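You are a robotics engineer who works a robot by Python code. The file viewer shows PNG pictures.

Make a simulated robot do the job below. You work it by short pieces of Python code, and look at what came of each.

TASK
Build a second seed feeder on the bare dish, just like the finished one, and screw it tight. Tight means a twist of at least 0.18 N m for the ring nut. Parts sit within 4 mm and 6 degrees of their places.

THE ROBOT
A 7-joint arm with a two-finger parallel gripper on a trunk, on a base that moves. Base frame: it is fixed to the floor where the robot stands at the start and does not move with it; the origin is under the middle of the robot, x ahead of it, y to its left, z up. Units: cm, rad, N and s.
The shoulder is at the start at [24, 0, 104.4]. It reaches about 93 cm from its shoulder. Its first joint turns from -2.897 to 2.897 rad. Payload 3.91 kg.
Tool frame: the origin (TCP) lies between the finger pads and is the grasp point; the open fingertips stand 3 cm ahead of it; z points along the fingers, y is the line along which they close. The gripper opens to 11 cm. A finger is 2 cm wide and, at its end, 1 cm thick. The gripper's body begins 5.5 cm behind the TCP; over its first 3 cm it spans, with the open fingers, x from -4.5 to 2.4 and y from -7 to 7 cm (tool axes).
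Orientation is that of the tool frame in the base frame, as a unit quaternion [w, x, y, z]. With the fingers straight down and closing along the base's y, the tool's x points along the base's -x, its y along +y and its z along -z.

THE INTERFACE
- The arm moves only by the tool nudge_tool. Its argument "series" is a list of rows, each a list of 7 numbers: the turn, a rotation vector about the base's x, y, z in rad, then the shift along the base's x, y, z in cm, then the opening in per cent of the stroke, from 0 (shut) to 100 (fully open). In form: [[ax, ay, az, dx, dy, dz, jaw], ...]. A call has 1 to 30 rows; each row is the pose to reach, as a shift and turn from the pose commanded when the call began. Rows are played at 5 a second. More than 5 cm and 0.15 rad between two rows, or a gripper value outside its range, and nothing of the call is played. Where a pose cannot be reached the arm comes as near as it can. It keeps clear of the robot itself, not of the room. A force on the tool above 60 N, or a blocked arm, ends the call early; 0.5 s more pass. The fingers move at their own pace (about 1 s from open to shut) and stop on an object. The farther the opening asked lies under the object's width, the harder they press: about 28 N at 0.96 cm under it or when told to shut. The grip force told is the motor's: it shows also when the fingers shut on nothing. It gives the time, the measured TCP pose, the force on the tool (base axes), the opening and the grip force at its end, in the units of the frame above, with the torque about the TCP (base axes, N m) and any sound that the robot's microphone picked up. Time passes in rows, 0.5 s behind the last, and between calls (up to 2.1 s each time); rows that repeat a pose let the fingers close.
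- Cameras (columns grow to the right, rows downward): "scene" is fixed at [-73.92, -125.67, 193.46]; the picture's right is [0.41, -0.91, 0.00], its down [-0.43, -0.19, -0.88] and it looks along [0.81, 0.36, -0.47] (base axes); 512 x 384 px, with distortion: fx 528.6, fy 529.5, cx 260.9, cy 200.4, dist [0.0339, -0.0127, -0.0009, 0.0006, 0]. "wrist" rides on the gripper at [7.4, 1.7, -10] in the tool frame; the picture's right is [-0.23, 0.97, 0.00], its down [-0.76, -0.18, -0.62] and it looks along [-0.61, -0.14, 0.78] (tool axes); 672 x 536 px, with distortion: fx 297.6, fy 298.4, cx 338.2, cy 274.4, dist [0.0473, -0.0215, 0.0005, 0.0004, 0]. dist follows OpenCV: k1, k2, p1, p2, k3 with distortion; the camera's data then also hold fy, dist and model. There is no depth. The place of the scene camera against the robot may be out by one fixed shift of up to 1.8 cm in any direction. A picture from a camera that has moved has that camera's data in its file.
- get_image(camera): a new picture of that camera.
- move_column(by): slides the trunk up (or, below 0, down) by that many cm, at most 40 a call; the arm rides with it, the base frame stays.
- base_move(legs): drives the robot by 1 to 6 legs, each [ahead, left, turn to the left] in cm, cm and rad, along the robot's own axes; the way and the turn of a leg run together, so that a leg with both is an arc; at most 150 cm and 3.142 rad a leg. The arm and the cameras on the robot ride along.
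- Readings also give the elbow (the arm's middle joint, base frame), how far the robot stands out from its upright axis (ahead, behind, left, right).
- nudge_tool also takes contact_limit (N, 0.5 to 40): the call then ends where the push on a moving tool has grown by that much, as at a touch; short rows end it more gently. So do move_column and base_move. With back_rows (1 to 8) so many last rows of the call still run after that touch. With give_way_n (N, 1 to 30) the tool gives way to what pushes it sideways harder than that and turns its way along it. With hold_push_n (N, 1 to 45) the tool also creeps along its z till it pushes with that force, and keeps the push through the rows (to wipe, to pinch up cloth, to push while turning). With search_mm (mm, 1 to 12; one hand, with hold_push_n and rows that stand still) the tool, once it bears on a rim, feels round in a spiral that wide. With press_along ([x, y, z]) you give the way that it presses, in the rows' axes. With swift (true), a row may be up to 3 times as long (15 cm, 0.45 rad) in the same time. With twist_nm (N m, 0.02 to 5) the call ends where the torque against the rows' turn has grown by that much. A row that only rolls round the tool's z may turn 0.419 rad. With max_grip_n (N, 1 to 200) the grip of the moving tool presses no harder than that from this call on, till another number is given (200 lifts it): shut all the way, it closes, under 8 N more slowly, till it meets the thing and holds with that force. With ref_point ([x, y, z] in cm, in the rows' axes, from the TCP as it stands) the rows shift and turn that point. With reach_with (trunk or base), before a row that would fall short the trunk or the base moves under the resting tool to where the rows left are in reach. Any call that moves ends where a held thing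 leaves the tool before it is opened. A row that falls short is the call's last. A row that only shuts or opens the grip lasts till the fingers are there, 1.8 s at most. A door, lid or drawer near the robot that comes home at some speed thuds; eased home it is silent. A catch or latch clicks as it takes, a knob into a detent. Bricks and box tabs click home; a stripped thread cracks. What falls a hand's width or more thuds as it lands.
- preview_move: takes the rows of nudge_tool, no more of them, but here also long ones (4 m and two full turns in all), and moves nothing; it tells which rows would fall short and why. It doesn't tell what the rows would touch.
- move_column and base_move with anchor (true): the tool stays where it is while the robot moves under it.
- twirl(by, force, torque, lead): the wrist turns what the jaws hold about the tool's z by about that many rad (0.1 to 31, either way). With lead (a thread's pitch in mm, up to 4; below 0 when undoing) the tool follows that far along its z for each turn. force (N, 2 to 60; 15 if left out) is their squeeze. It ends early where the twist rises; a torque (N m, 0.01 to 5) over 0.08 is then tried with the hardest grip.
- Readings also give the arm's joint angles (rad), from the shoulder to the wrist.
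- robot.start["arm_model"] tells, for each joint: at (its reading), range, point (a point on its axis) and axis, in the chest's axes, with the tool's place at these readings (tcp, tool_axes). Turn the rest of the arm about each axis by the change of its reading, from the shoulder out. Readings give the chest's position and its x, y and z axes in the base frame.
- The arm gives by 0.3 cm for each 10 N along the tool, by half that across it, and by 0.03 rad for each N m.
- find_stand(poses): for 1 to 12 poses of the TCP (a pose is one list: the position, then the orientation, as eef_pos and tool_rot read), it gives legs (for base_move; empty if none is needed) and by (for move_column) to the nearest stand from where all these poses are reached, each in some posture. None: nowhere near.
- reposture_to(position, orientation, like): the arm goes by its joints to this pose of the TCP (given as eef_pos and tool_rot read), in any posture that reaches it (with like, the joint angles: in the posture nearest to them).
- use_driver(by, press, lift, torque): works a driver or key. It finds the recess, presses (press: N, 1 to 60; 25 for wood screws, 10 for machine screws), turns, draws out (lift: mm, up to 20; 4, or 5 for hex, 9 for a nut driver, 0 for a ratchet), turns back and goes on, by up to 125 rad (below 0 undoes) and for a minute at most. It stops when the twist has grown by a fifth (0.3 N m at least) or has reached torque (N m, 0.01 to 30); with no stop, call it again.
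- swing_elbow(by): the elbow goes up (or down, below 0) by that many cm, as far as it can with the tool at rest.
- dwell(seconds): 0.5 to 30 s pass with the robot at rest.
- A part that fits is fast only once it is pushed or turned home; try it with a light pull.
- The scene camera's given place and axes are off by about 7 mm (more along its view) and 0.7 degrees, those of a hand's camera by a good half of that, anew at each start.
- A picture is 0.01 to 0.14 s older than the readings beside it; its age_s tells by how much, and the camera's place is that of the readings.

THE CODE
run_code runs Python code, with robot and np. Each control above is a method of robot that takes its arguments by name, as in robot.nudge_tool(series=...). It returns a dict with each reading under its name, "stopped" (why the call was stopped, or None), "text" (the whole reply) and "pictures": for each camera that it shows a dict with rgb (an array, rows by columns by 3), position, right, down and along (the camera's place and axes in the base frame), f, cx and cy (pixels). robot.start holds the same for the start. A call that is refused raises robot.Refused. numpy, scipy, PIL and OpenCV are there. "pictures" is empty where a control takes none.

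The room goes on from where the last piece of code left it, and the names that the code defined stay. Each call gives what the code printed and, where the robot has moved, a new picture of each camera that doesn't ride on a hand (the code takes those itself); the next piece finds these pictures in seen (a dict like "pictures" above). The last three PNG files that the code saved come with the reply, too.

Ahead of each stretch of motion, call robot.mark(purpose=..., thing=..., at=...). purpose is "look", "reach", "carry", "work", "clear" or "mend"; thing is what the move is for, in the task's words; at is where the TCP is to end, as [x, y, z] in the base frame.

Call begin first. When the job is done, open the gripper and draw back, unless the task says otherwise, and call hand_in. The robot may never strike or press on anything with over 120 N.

Request:
begin()

```text
The code runs in /workdir/runs/start0.
clock: 0.0
eef_pos: [43.29, 26.22, 111.6]
tool_rot: [0.0, 0.0, 1.0, 0.0]
contact_force: [-0.5, -0.2, 0.6]
moment: [-0.03, -0.03, 0.01]
width: 10.99
grasp_force: 0.0
joint angles: [0.15, 1.833, -0.899, 2.068, -0.972, 1.988, -1.0]
elbow: [58.26, -2.29, 115.6]
trunk travel left (down, up): [-55.9, 12.4]
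robot x, y, heading: [-0.26, -0.07, -0.004]
stands out: [65.7, 34.0, 34.0, 34.0]
chest position: [14.03, 0.06, 104.38]
chest axes: [[1.0, 0.0, 0.0], [0.0, 1.0, 0.0], [0.0, 0.0, 1.0]]
at 0 s; pictures: scene
```

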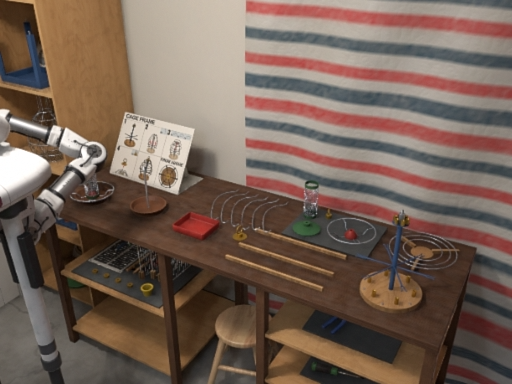

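```python
import cv2, pickle
from PIL import Image
print(robot.start.keys())
print(robot.start['arm_model'])
s=robot.get_image(camera='scene'); w=robot.get_image(camera='wrist')
print(s.keys()); print(w['text'])
sp=s['pictures']['scene']; wp=w['pictures']['wrist']
print({k:v for k,v in sp.items() if k!='rgb'});print({k:v for k,v in wp.items() if k!='rgb'})
Image.fromarray(sp['rgb']).resize((1536,1152),Image.LANCZOS).save('s.png')
Image.fromarray(wp['rgb']).resize((1344,1072),Image.LANCZOS).save('w.png')
```

```text
dict_keys(['stopped', 'text', 'clock', 'eef_pos', 'tool_rot', 'contact_force', 'moment', 'width', 'grasp_force', 'joint angles', 'elbow', 'trunk travel left (down, up)', 'robot x, y, heading', 'stands out', 'chest position', 'chest axes', 'pictures', 'arm_model'])
{'at': [0.14992, 1.83294, -0.89867, 2.06839, -0.97302, 1.98758, -1.00095], 'range': [[-2.86234, 2.86234], [-1.15192, 2.16421], [-2.56563, 2.56563], [0.03491, 2.56563], [-2.86234, 2.86234], [-2.00713, 2.00713], [-3.00197, 3.00197]], 'point': [[10.0, 0.0, 10.0], [10.0, 0.0, 0.0], [20.31, -1.56, 2.8], [44.23, -2.38, 11.45], [41.44, 7.39, 17.93], [29.36, 26.23, 27.84], [29.36, 26.23, 20.84]], 'axis': [[0.0, 0.0, -1.0], [-0.1494, -0.9888, 0.0], [0.955, -0.1443, 0.2591], [-0.2935, -0.5854, 0.7558], [-0.4933, 0.7699, 0.4048], [-0.842, -0.5394, -0.0001], [0.0001, 0.0, -1.0]], 'slides': [False, False, False, False, False, False, False], 'tcp': [29.36, 26.23, 7.34], 'tool_axes': [[-1.0, 0.0001, -0.0001], [0.0001, 1.0, 0.0], [0.0001, 0.0, -1.0]]}
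dict_keys(['stopped', 'text', 'taken', 'pictures'])
taken
{'position': array([ -73.92, -125.67,  193.46]), 'right': array([ 0.4094, -0.9124,  0.    ]), 'down': array([-0.4256, -0.191 , -0.8845]), 'along': array([ 0.807 ,  0.3621, -0.4665]), 'f': 528.6, 'cx': 260.9, 'cy': 200.4, 'fy': 529.5, 'dist': array([ 0.0339, -0.0127, -0.0009,  0.0006,  0.    ]), 'model': 'radial', 'age_s': 0.027}
{'position': array([ 36.01,  27.86, 121.68]), 'right': array([0.2273, 0.9738, 0.0011]), 'down': array([ 0.7605, -0.1783,  0.6244]), 'along': array([ 0.6082, -0.141 , -0.7811]), 'f': 297.6, 'cx': 338.2, 'cy': 274.4, 'fy': 298.4, 'dist': array([ 0.0473, -0.0215,  0.0005,  0.0004,  0.    ]), 'model': 'radial', 'age_s': 0.021}
at 0 s; pictures: s.png, w.png
```

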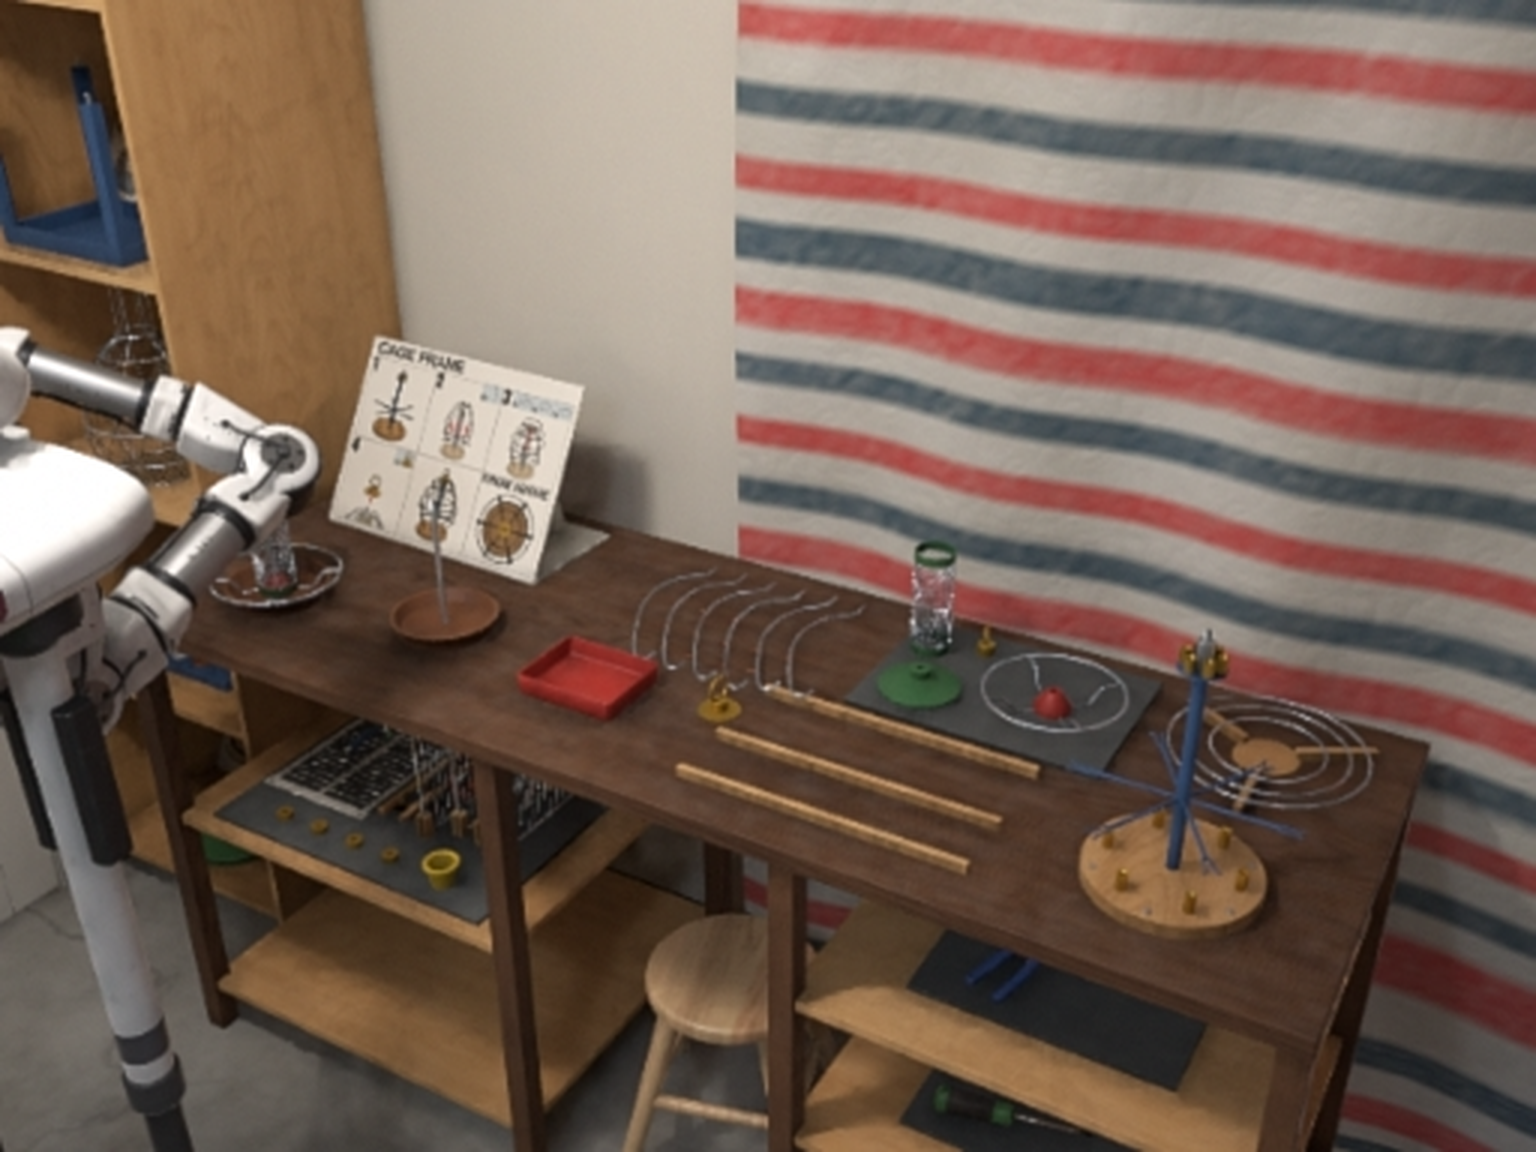

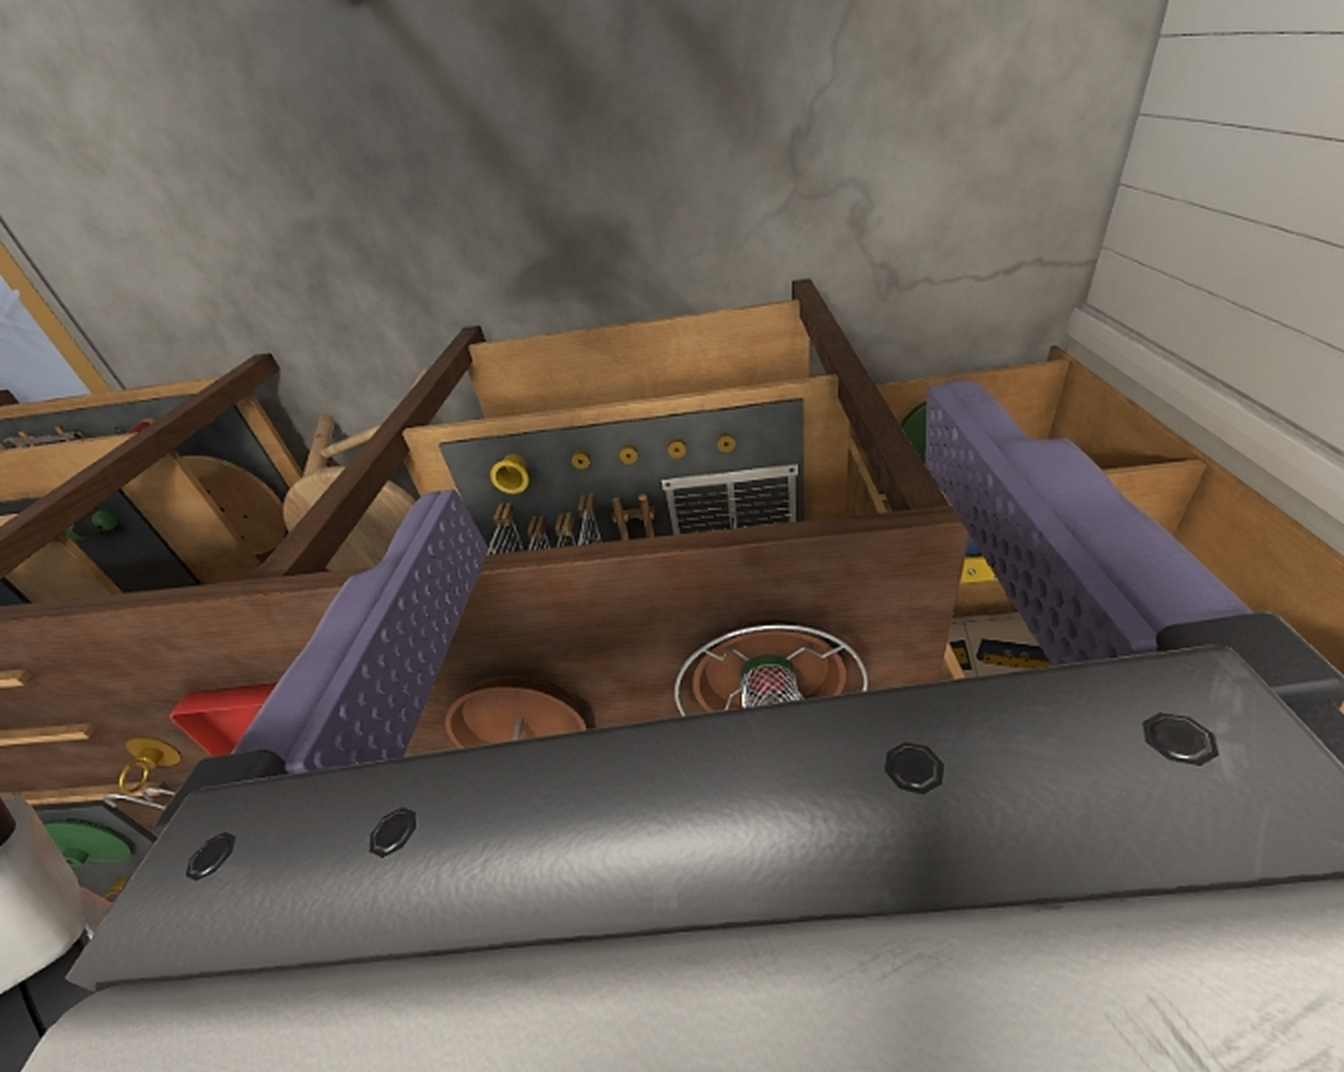

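```python
from scipy.spatial.transform import Rotation as R
def K(p): return np.array([[p['f'],0,p['cx']],[0,p['fy'],p['cy']],[0,0,1.]])
def CR(p):
    M=np.array([p['right'],p['down'],p['along']]).T
    u,_,vt=np.linalg.svd(M); return u@vt
def ray(p,uv):
    n=cv2.undistortPoints(np.array([[uv]],float),K(p),np.array(p['dist'],float))[0,0]
    d=CR(p)@np.array([n[0],n[1],1]); return np.array(p['position'],float),d/np.linalg.norm(d)
def onz(p,uv,z):
    o,d=ray(p,uv); return o+d*(z-o[2])/d[2]
def proj(p,P):
    P=np.atleast_2d(np.array(P,float)); c=(P-p['position'])@CR(p)
    return cv2.projectPoints(c,np.zeros(3),np.zeros(3),K(p),np.array(p['dist'],float))[0][:,0]
def tri(obs):
    A=np.zeros((3,3));b=np.zeros(3);rs=[]
    for p,uv in obs:
        o,d=ray(p,uv);M=np.eye(3)-np.outer(d,d);A+=M;b+=M@o;rs.append((o,M))
    X=np.linalg.solve(A,b); return X,[round(float(np.linalg.norm(M@(X-o))),2) for o,M in rs]
def crop(p,box,k,name,grid=True):
    x0,y0,x1,y1=box
    a=p['rgb'] if isinstance(p,dict) else p
    im=np.array(Image.fromarray(a[y0:y1,x0:x1]).resize(((x1-x0)*k,(y1-y0)*k),Image.BICUBIC))
    if grid:
        st=10 if k>=5 else 20 if k>=3 else 50
        for x in range((x0//st+1)*st,x1,st):
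            X=int((x-x0+.5)*k);cv2.line(im,(X,0),(X,8),(255,255,0),1);cv2.putText(im,str(x),(X-12,20),0,.4,(255,255,0),1)
        for y in range((y0//st+1)*st,y1,st):
            Y=int((y-y0+.5)*k);cv2.line(im,(0,Y),(8,Y),(255,255,0),1);cv2.putText(im,str(y),(10,Y+4),0,.4,(255,255,0),1)
    Image.fromarray(im).save(name); return im
np.set_printoptions(precision=3,suppress=True)
ims=[robot.get_image(camera='scene')['pictures']['scene']['rgb'].astype(float) for i in range(8)]
print(np.std(ims,axis=0).mean())
S0=dict(sp);S0['rgb']=np.mean(ims,0).round().astype(np.uint8);W0=wp
crop(S0,(275,170,395,265),10,'a.png')
crop(S0,(55,105,210,225),8,'b.png')
crop(W0,(200,290,450,390),5,'c.png')
```

```text
0.7223432404531928
at 0 s; pictures: a.png, b.png, c.png
```

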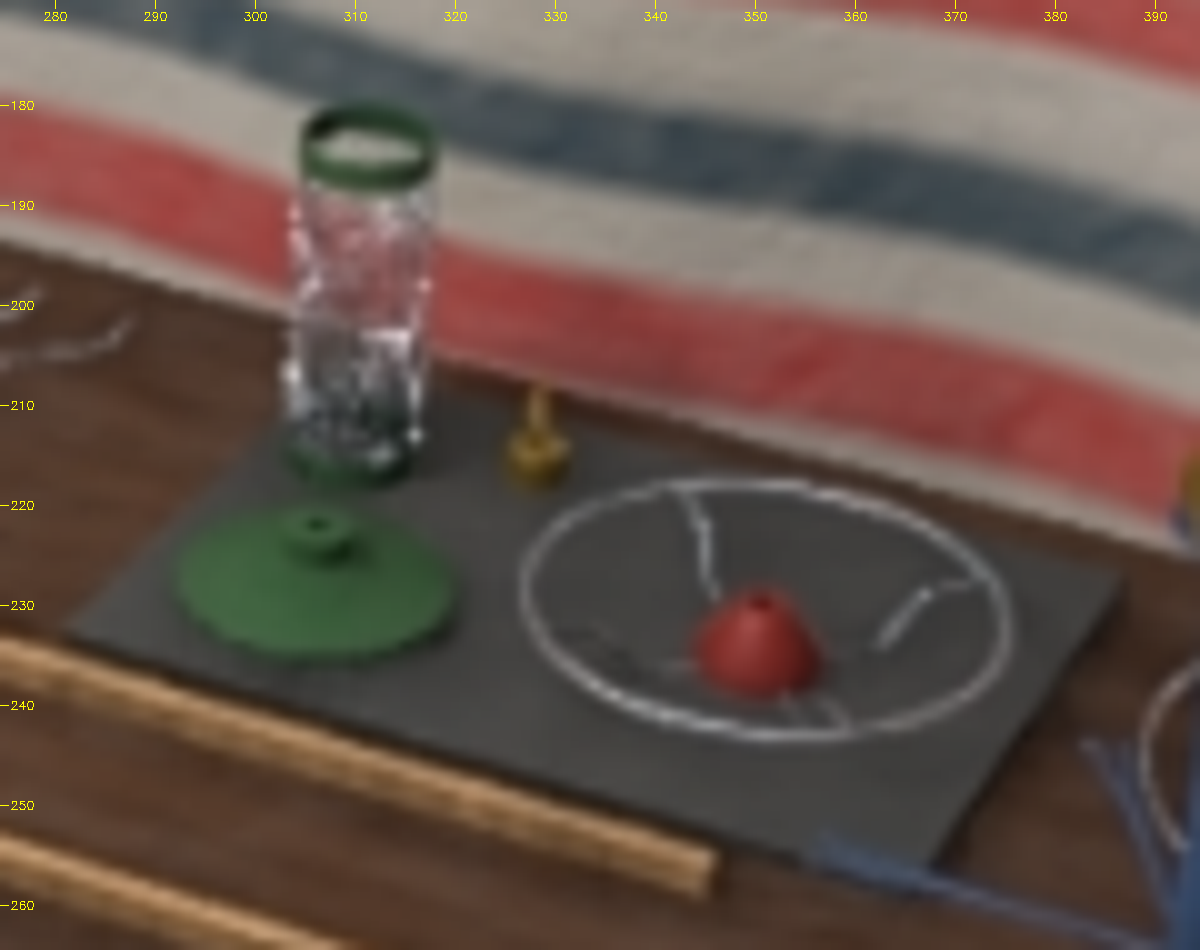

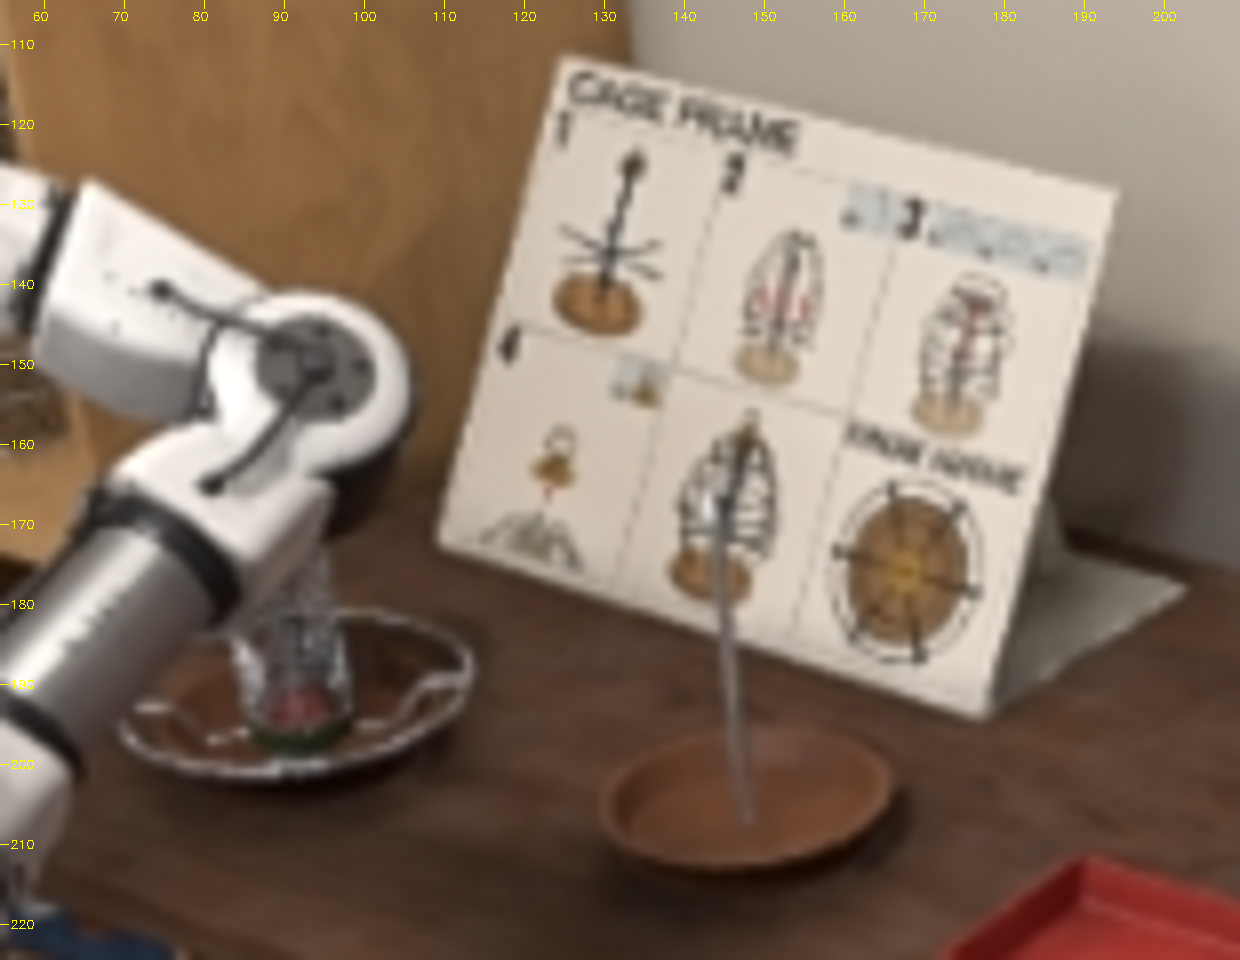

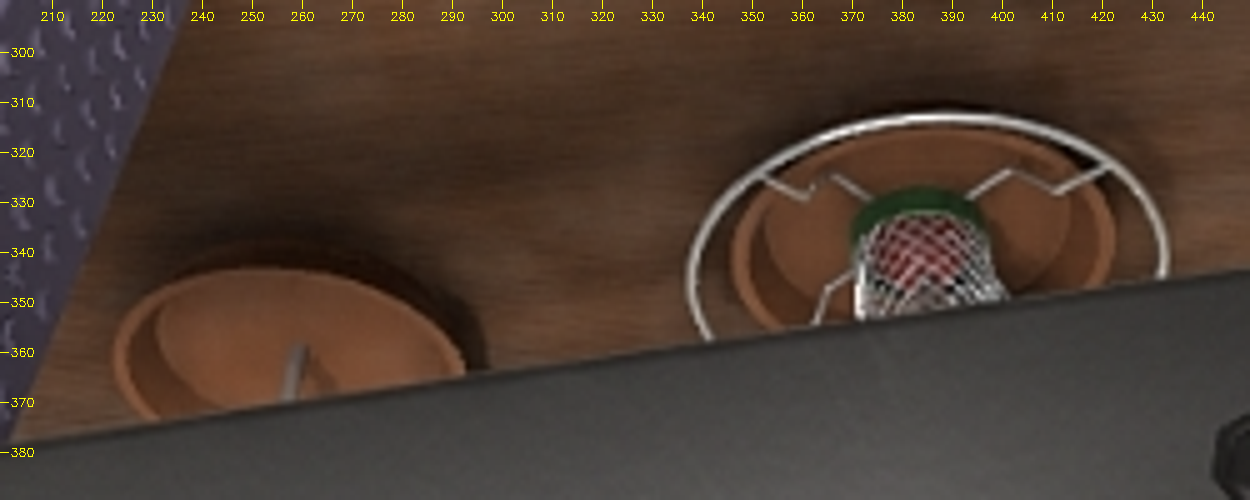

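```python
print('rod base',tri([(S0,(148,207.5)),(W0,(259.5,359))]))
print('fin cone',tri([(S0,(91.8,194)),(W0,(384,340))]))
print('brass',tri([(S0,(239.5,236)),(W0,(76,376))]))
print('roof',tri([(S0,(306.3,222)),(W0,(37,429))]))
for z in (74,75,76,77):
  print(z)
  for n,uv,h in [('rod',(148,207.5),.5),('fin',(92,196),.5),('roof',(306,228),0.5),('tube',(309.5,215),.3),('nut',(328.3,217),.3),('cone',(350.3,236),.5),('tblFR',(438,346),0),('tblBR',(476,248),0),('tblF',(165,252),0),('tblB',(245,186),0),('post',(391,289),2)]:
    print('  ',n,onz(S0,uv,z+h))
```

```text
rod base (array([85.734, -0.816, 84.402]), [1.73, 1.73])
fin cone (array([82.534, 25.965, 86.792]), [1.67, 1.67])
brass (array([ 83.695, -45.162,  82.638]), [1.65, 1.65])
roof (array([ 98.512, -67.619,  86.015]), [2.03, 2.03])
74
   rod [103.616  12.139  74.5  ]
   fin [102.228  43.834  74.5  ]
   roof [116.318 -62.003  74.5  ]
   tube [128.259 -59.403  74.3  ]
   nut [130.011 -67.835  74.3  ]
   cone [117.79  -81.524  74.5  ]
   tblFR [  65.508 -124.652   74.   ]
   tblBR [ 130.653 -130.931   74.   ]
   tblF [ 75.521 -15.671  74.   ]
   tblB [143.767 -19.092  74.   ]
   post [  86.048 -105.327   76.   ]
75
   rod [102.123  10.98   75.5  ]
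   fin [100.747  42.409  75.5  ]
   roof [114.719 -62.538  75.5  ]
   tube [126.562 -59.959  75.3  ]
   nut [128.3   -68.321  75.3  ]
   cone [116.179 -81.895  75.5  ]
   tblFR [  64.341 -124.661   75.   ]
   tblBR [ 128.941 -130.887   75.   ]
   tblF [ 74.27  -16.591  75.   ]
   tblB [141.945 -19.984  75.   ]
   post [  84.686 -105.5     77.   ]
76
   rod [100.631   9.822  76.5  ]
   fin [99.267 40.984 76.5  ]
   roof [113.12  -63.073  76.5  ]
   tube [124.865 -60.515  76.3  ]
   nut [126.588 -68.806  76.3  ]
   cone [114.567 -82.266  76.5  ]
   tblFR [  63.174 -124.669   76.   ]
   tblBR [ 127.228 -130.843   76.   ]
   tblF [ 73.019 -17.512  76.   ]
   tblB [140.123 -20.876  76.   ]
   post [  83.324 -105.673   78.   ]
77
   rod [99.138  8.663 77.5  ]
   fin [97.786 39.559 77.5  ]
   roof [111.52  -63.609  77.5  ]
   tube [123.169 -61.071  77.3  ]
   nut [124.877 -69.291  77.3  ]
   cone [112.956 -82.637  77.5  ]
   tblFR [  62.007 -124.678   77.   ]
   tblBR [ 125.516 -130.799   77.   ]
   tblF [ 71.768 -18.433  77.   ]
   tblB [138.301 -21.768  77.   ]
   post [  81.962 -105.847   79.   ]
at 0 s; pictures: none, as the robot has not moved
```

```python
for n,uv,z in [('edge L',(481,261),83),('edge mid',(300,279),83),('edge R',(5,311),83),('legL foot',(401,141),0),('leg2 foot',(236,164),0),('leg3 foot',(132,178),0),('stoolleg',(163,208),0),('shelfL',(418,188),45),('shelfR',(202,214),45)]:
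    print(n,onz(W0,uv,z))
print('shelf',tri([(S0,(61,272)),(W0,(418,188))]),tri([(S0,(163,316)),(W0,(202,214))]))
print('legfoot',tri([(S0,(73,341)),(W0,(401,141))]))
print('stool',tri([(S0,(240,325)),(W0,(178,262))]))
z=83
for n,uv,h in [('rod',(148,207.5),.5),('fin',(92,196),.5),('roof',(306,228),0.5),('tube',(309.5,215),.3),('nut',(328.3,217),.3),('cone',(350.3,236),.5),('tblFR',(438,346),0),('tblBR',(476,248),0),('tblF',(165,249),0),('tblB',(245,186),0),('post',(391,289),2),('cardR',(178,194),0),('cardL',(109,173),0)]:
    print('  ',n,onz(S0,uv,z+h))
def height(p,base,uv):
    o,d=ray(p,uv); t=((base[:2]-o[:2])@d[:2])/(d[:2]@d[:2]); return o+d*t
print(height(S0,onz(S0,(148,207.5),83.5),(144,165)),height(S0,onz(S0,(309.5,215),83.3),(311.3,183)),height(S0,onz(S0,(391,289),85),(402,210)))
crop(S0,(0,200,300,384),5,'a.png')
crop(W0,(0,120,300,460),4,'b.png')
```

```text
edge L [68.657 43.624 83.   ]
edge mid [65.624 14.391 83.   ]
edge R [ 60.615 -39.14   83.   ]
legL foot [72.714 44.12   0.   ]
leg2 foot [ 66.383 -21.154   0.   ]
leg3 foot [ 62.368 -64.871   0.   ]
stoolleg [ 76.967 -60.498   0.   ]
shelfL [71.935 41.398 45.   ]
shelfR [ 65.827 -18.37   45.   ]
shelf (array([70.07 , 40.006, 50.828]), [0.89, 0.89]) (array([ 65.906, -17.51 ,  47.623]), [1.11, 1.11])
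legfoot (array([71.002, 42.691,  7.891]), [0.75, 0.75])
stool (array([ 86.234, -42.919,  35.305]), [1.34, 1.34])
   rod [90.184  1.713 83.5  ]
   fin [88.902 31.01  83.5  ]
   roof [101.925 -66.82   83.5  ]
   tube [112.988 -64.408  83.3  ]
   nut [114.609 -72.204  83.3  ]
   cone [103.286 -84.864  83.5  ]
   tblFR [  55.004 -124.729   83.   ]
   tblBR [ 115.241 -130.535   83.   ]
   tblF [ 66.01 -22.81  83.  ]
   tblB [127.367 -27.121  83.   ]
   post [  73.791 -106.886   85.   ]
   cardR [107.328  -2.714  83.   ]
   cardL [112.815  40.58   83.   ]
[ 90.394   1.441 103.58 ] [113.017 -64.494  98.369] [  73.785 -106.841  114.985]
at 0 s; pictures: a.png, b.png
```

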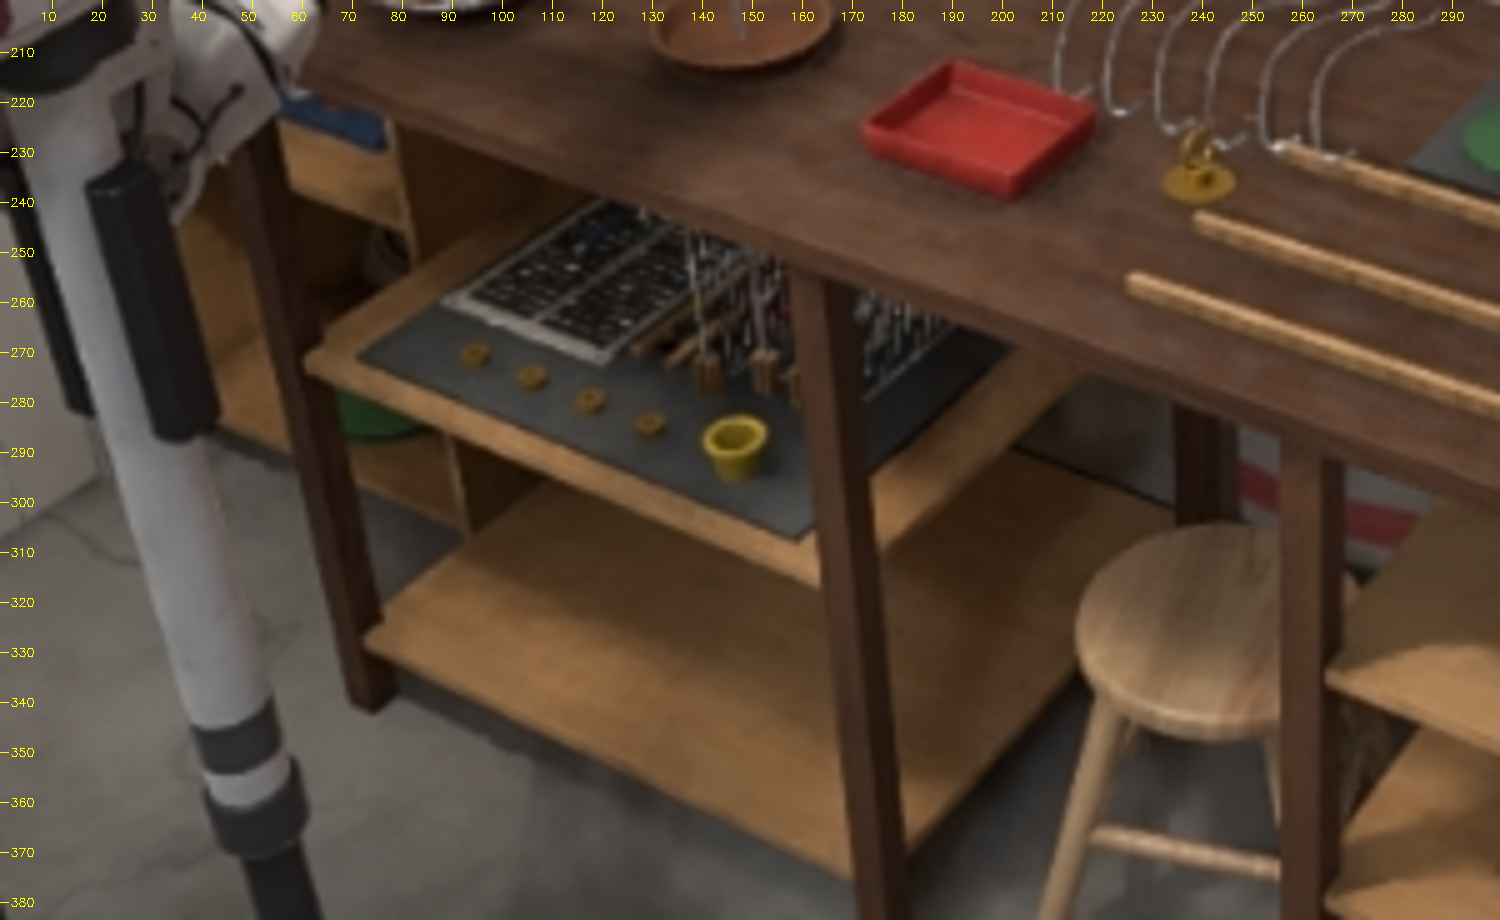

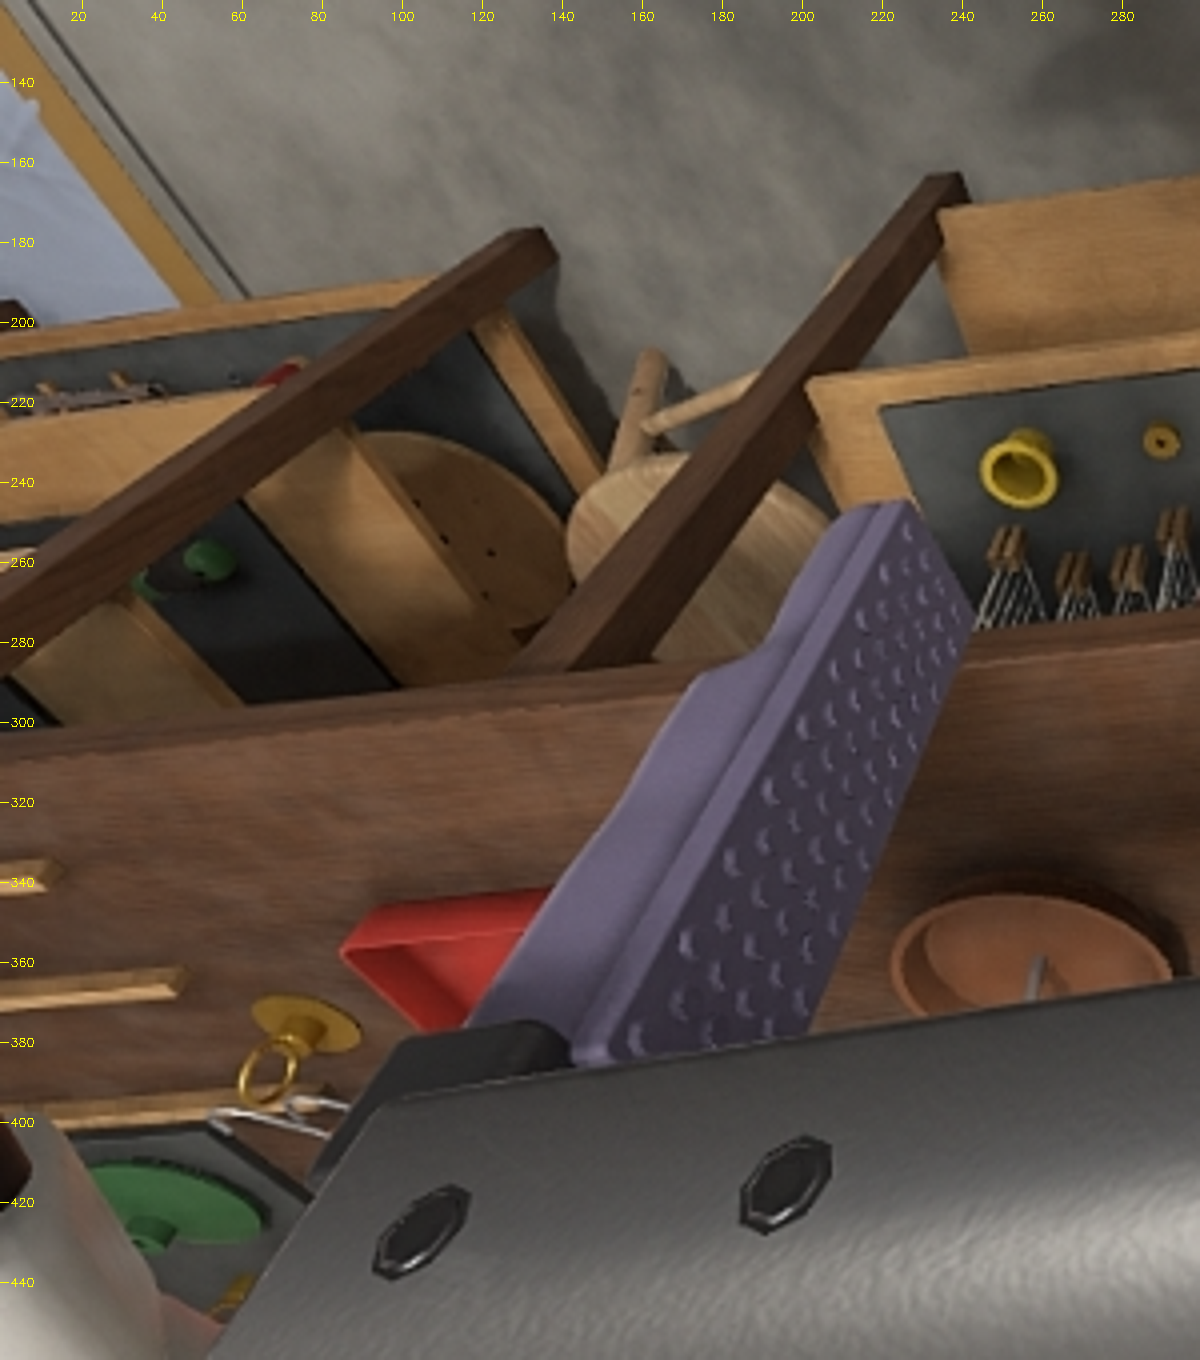

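```python
AM=robot.start['arm_model']
def fk(q):
    Rr=np.eye(3);t=np.zeros(3)
    for i in range(7):
        a=np.array(AM['axis'][i]);a=a/np.linalg.norm(a);p=np.array(AM['point'][i])
        Ri=R.from_rotvec(a*(q[i]-AM['at'][i])).as_matrix()
        t=t+Rr@(p-Ri@p);Rr=Rr@Ri
    return Rr@np.array(AM['tcp'])+t, Rr@np.array(AM['tool_axes']).T
def q2R(q): return R.from_quat([q[1],q[2],q[3],q[0]])
def R2q(r): x=r.as_quat(); return [x[3],x[0],x[1],x[2]]
DOWN=q2R([0,0,1,0])
def yawR(a): return R.from_rotvec([0,0,a])*DOWN
ST={'r':robot.start,'jaw':100}
LOG=[]
def upd(r,show=True):
    ST['r']=r;LOG.append(r)
    if show: print('t',r['clock'],'pos',r['eef_pos'],'rot',r['tool_rot'],'F',r['contact_force'],'M',r['moment'],'w',r['width'],'g',r['grasp_force'],'stop',r['stopped'],'\n  q',r['joint angles'],'elbow',r['elbow'],'chest',r['chest position'],{k:v for k,v in r.items() if 'sound' in k or 'heard' in k})
    return r
def cur(): return np.array(ST['r']['eef_pos'],float),q2R(ST['r']['tool_rot'])
def rows_rel(dp,rv=(0,0,0),jaw=None,v=3.5,wv=.11,nmin=2):
    dp=np.array(dp,float);rv=np.array(rv,float);j0=ST['jaw'];j1=j0 if jaw is None else jaw
    n=int(max(nmin,np.ceil(1.35*np.linalg.norm(dp)/v),np.ceil(1.35*np.linalg.norm(rv)/wv)));n=min(n,30)
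    u=np.arange(1,n+1)/n; s=.3*u+.7*(3*u*u-2*u**3)
    return [[*map(float,rv*k),*map(float,dp*k),float(j0+(j1-j0)*k)] for k in np.clip(s,0,1)]
def rel(dp,rv=(0,0,0),jaw=None,v=3.5,wv=.11,nmin=2,**kw):
    rows=rows_rel(dp,rv,jaw,v,wv,nmin)
    r=robot.nudge_tool(series=rows,**kw)
    if jaw is not None: ST['jaw']=jaw
    return upd(r)
def goto(P,Rt=None,jaw=None,**kw):
    p,r=cur(); rv=np.zeros(3) if Rt is None else (Rt*r.inv()).as_rotvec()
    return rel(np.array(P)-p,rv,jaw,**kw)
PICS=[]
def snap(name='w.png',k=2):
    p=robot.get_image(camera='wrist')['pictures']['wrist'];p['r']=ST['r'];PICS.append(p)
    if name: crop(p,(0,0,672,536),k,name)
    print('pic',len(PICS)-1,p['position']);return p
W0['r']=robot.start;PICS.append(W0)
print(onz(W0,(60,195),0),onz(W0,(5,123),0))
robot.mark(purpose='reach',thing='perch ring with the seed cone',at=[97,-83,88])
upd(robot.move_column(by=11))
goto([66,10,122.6],jaw=100)
W1=snap()
```

```text
[ 62.127 -98.867   0.   ] [ 33.895 -96.826   0.   ]
t 1.9 pos [43.38, 26.19, 122.51] rot [0.0, 0.0, 1.0, 0.0] F [-0.8, -0.1, -0.3] M [0.0, 0.0, 0.0] w 10.99 g 0.1 stop None 
  q [0.15, 1.831, -0.899, 2.07, -0.974, 1.988, -1.0] elbow [58.4, -2.48, 126.72] chest [14.03, 0.01, 115.41] {}
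t 4.5 pos [66.0, 9.8, 122.89] rot [0.0, 0.0, 1.0, 0.001] F [-0.5, 0.2, -0.2] M [0.04, 0.01, 0.03] w 10.99 g 0.2 stop None 
  q [0.738, 1.939, -1.119, 1.758, -1.096, 1.911, -1.953] elbow [50.37, -20.02, 129.94] chest [13.96, -0.11, 115.46] {}
pic 1 [ 58.51  11.63 132.97]
at 5 s; pictures: scene, w.png
```

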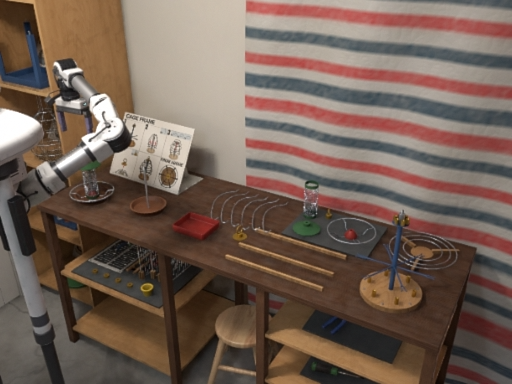

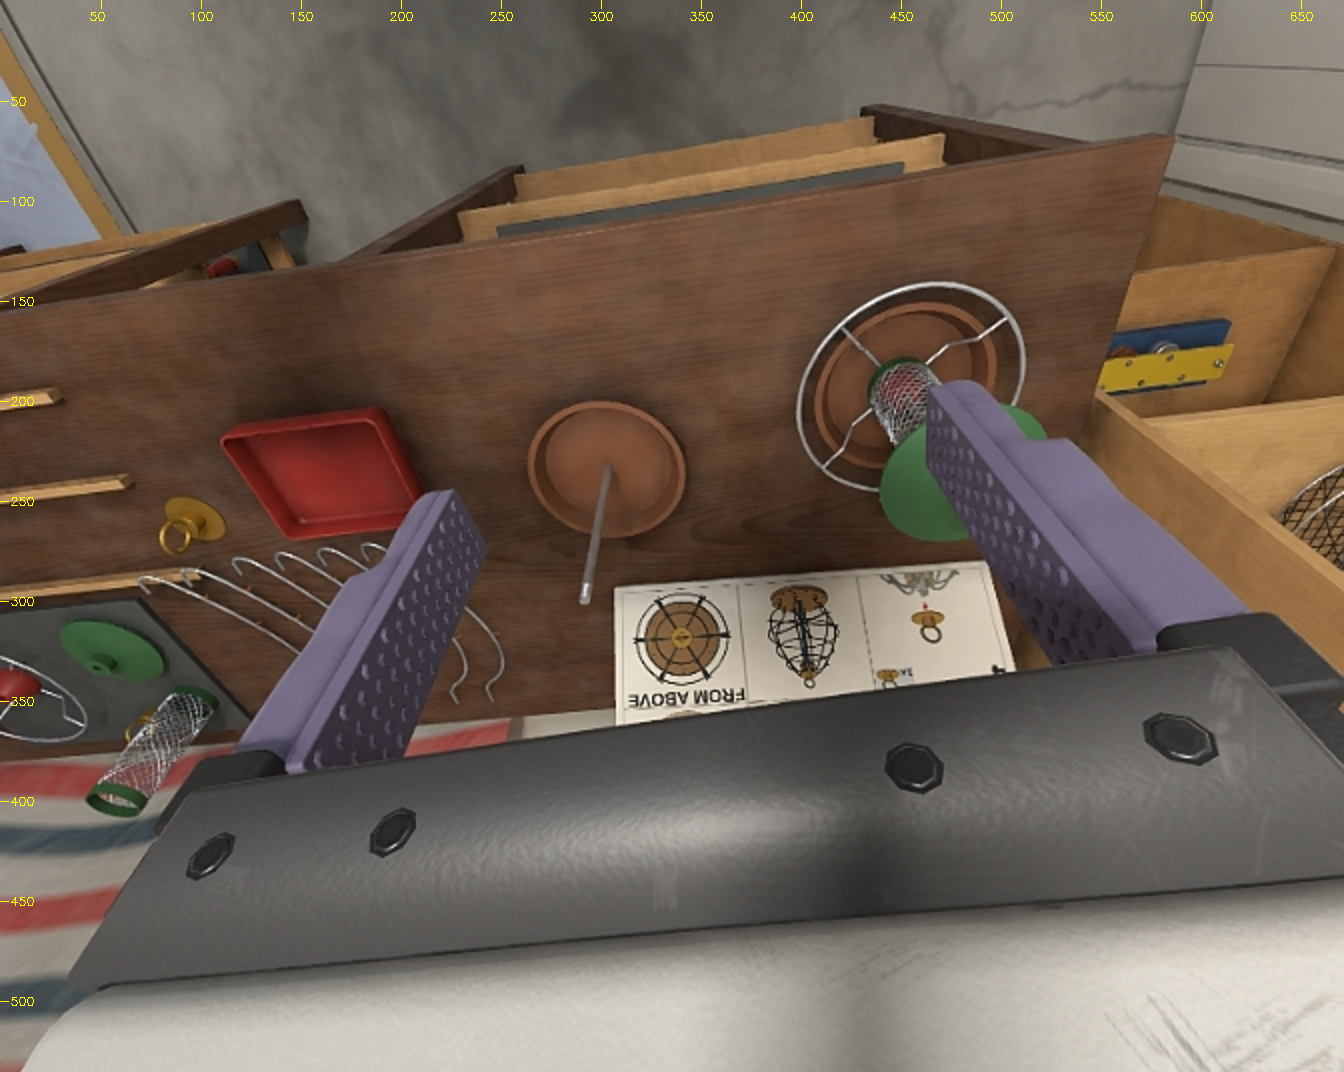

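```python
crop(W1,(250,190,360,310),9,'a.png')
crop(W1,(385,130,535,280),7,'b.png')
crop(W1,(0,290,130,420),8,'c.png')
print('rod base',tri([(W1,(304,232.5)),(W0,(259.5,359))]))
print('tbl corner',tri([(W1,(586,68)),(W0,(481,261))]))
print('roof',tri([(W1,(48.5,333)),(W0,(36.5,430))]))
print('leg3',tri([(W1,(149,100)),(W0,(134,177))]))
for f in (.15,.25,.35,.5,.75,1):
    p=dict(W1);p['position']=W1['position']+f*np.array([24,-48,0]);print(f,proj(p,[[85,27,106],[86,-1,103],[100,-84,84]]).round().tolist())
```

```text
rod base (array([86.4  , -1.709, 81.653]), [0.02, 0.02])
tbl corner (array([70.226, 44.508, 81.324]), [0.2, 0.2])
roof (array([ 97.766, -68.352,  84.378]), [0.21, 0.21])
leg3 (array([ 61.809, -62.575,   1.676]), [0.02, 0.02])
0.15 [[598.0, 243.0], [339.0, 279.0], [17.0, 333.0]]
0.25 [[660.0, 213.0], [372.0, 257.0], [25.0, 324.0]]
0.35 [[727.0, 179.0], [411.0, 233.0], [33.0, 313.0]]
0.5 [[812.0, 130.0], [478.0, 189.0], [48.0, 297.0]]
0.75 [[234.0, 315.0], [631.0, 91.0], [74.0, 265.0]]
1 [[-13462.0, 6087.0], [763.0, 6.0], [106.0, 227.0]]
at 5 s; pictures: a.png, b.png, c.png
```

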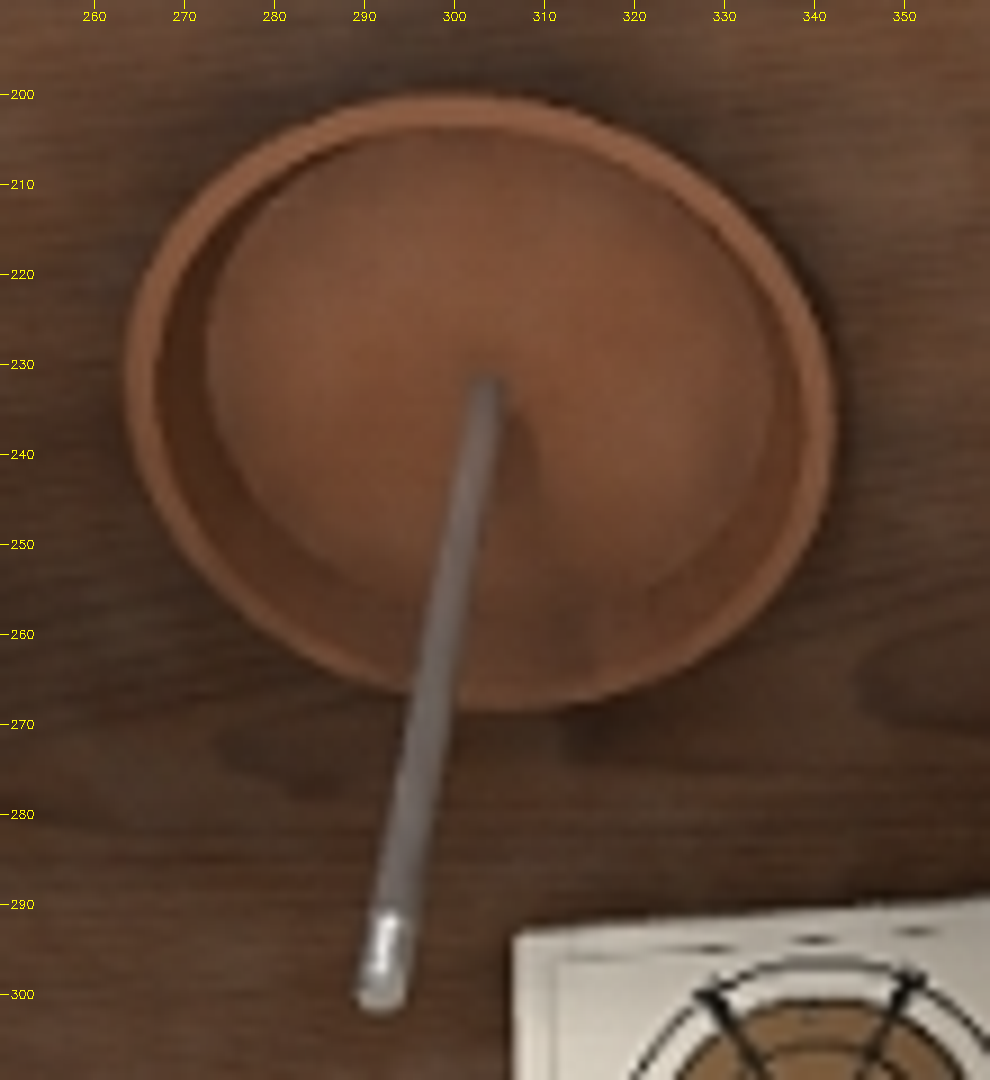

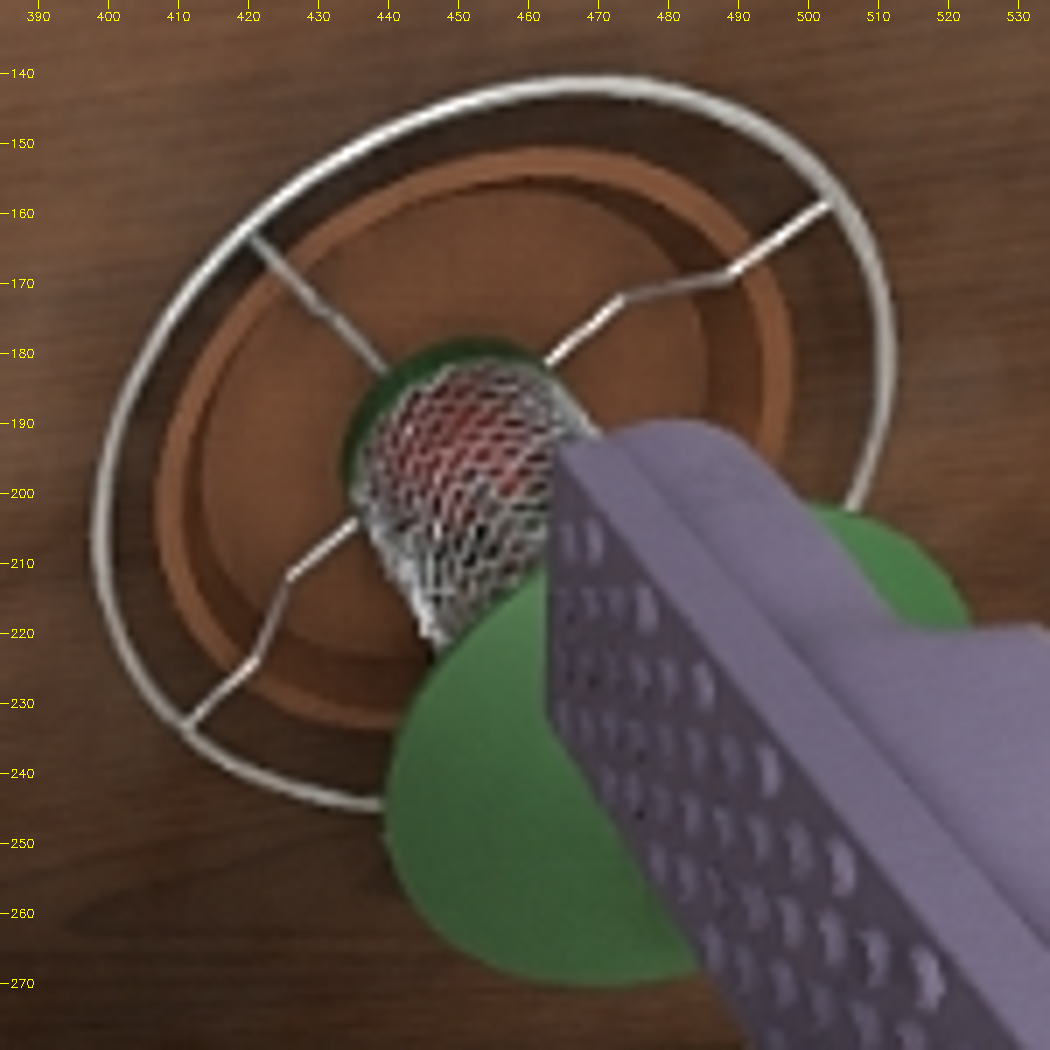

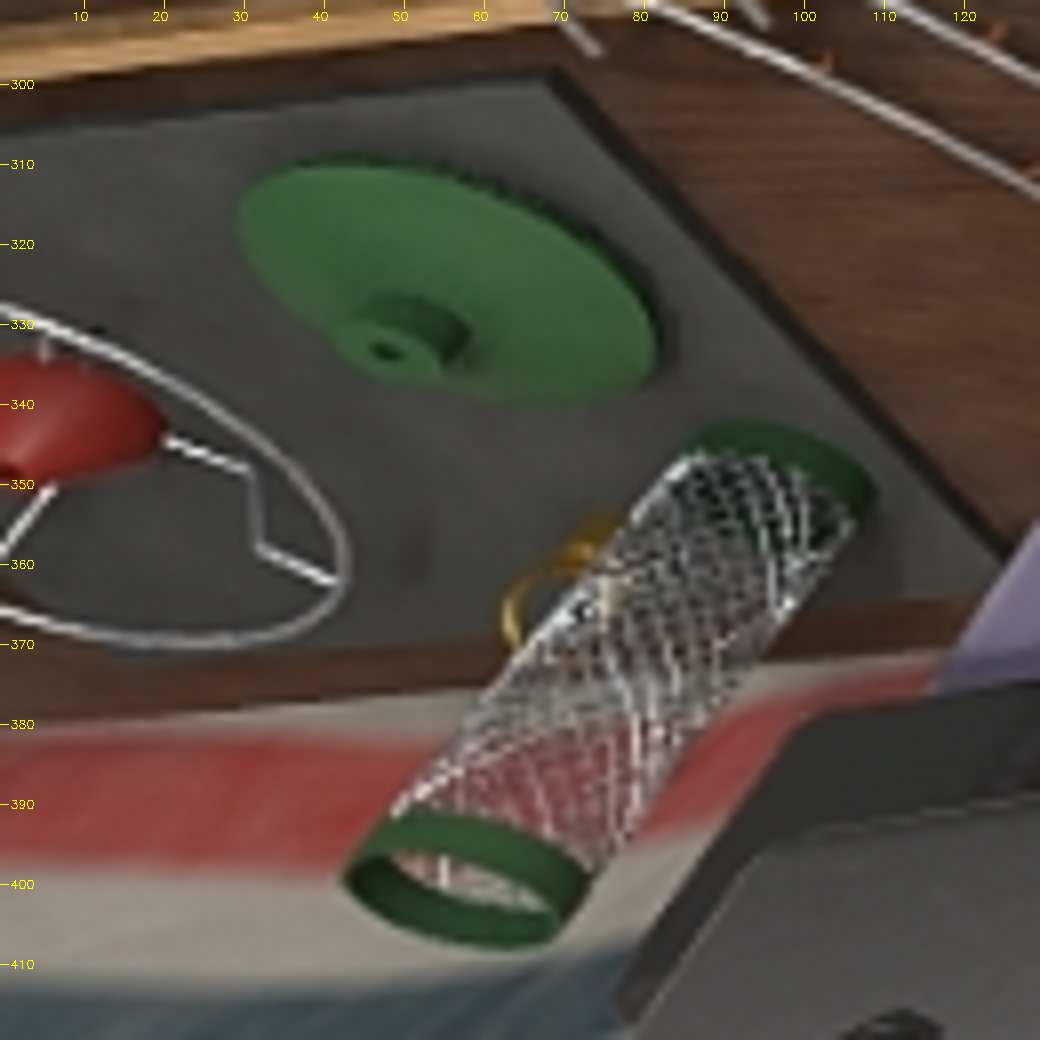

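```python
upd(robot.base_move(legs=[[4,-8,0]]))
print(ST['r']['robot x, y, heading'])
W2=snap()
crop(W2,(440,90,672,300),5,'a.png')
```

```text
t 6.1 pos [69.81, 1.98, 122.93] rot [0.0, -0.001, 1.0, 0.0] F [0.8, 0.1, 0.5] M [0.03, 0.05, 0.01] w 10.99 g 0.1 stop None 
  q [0.738, 1.941, -1.117, 1.759, -1.096, 1.911, -1.951] elbow [54.39, -27.85, 129.91] chest [17.93, -8.06, 115.47] {}
[3.84, -8.06, 0.005]
pic 2 [ 62.45   3.56 132.9 ]
at 6 s; pictures: scene, w.png, a.png
```

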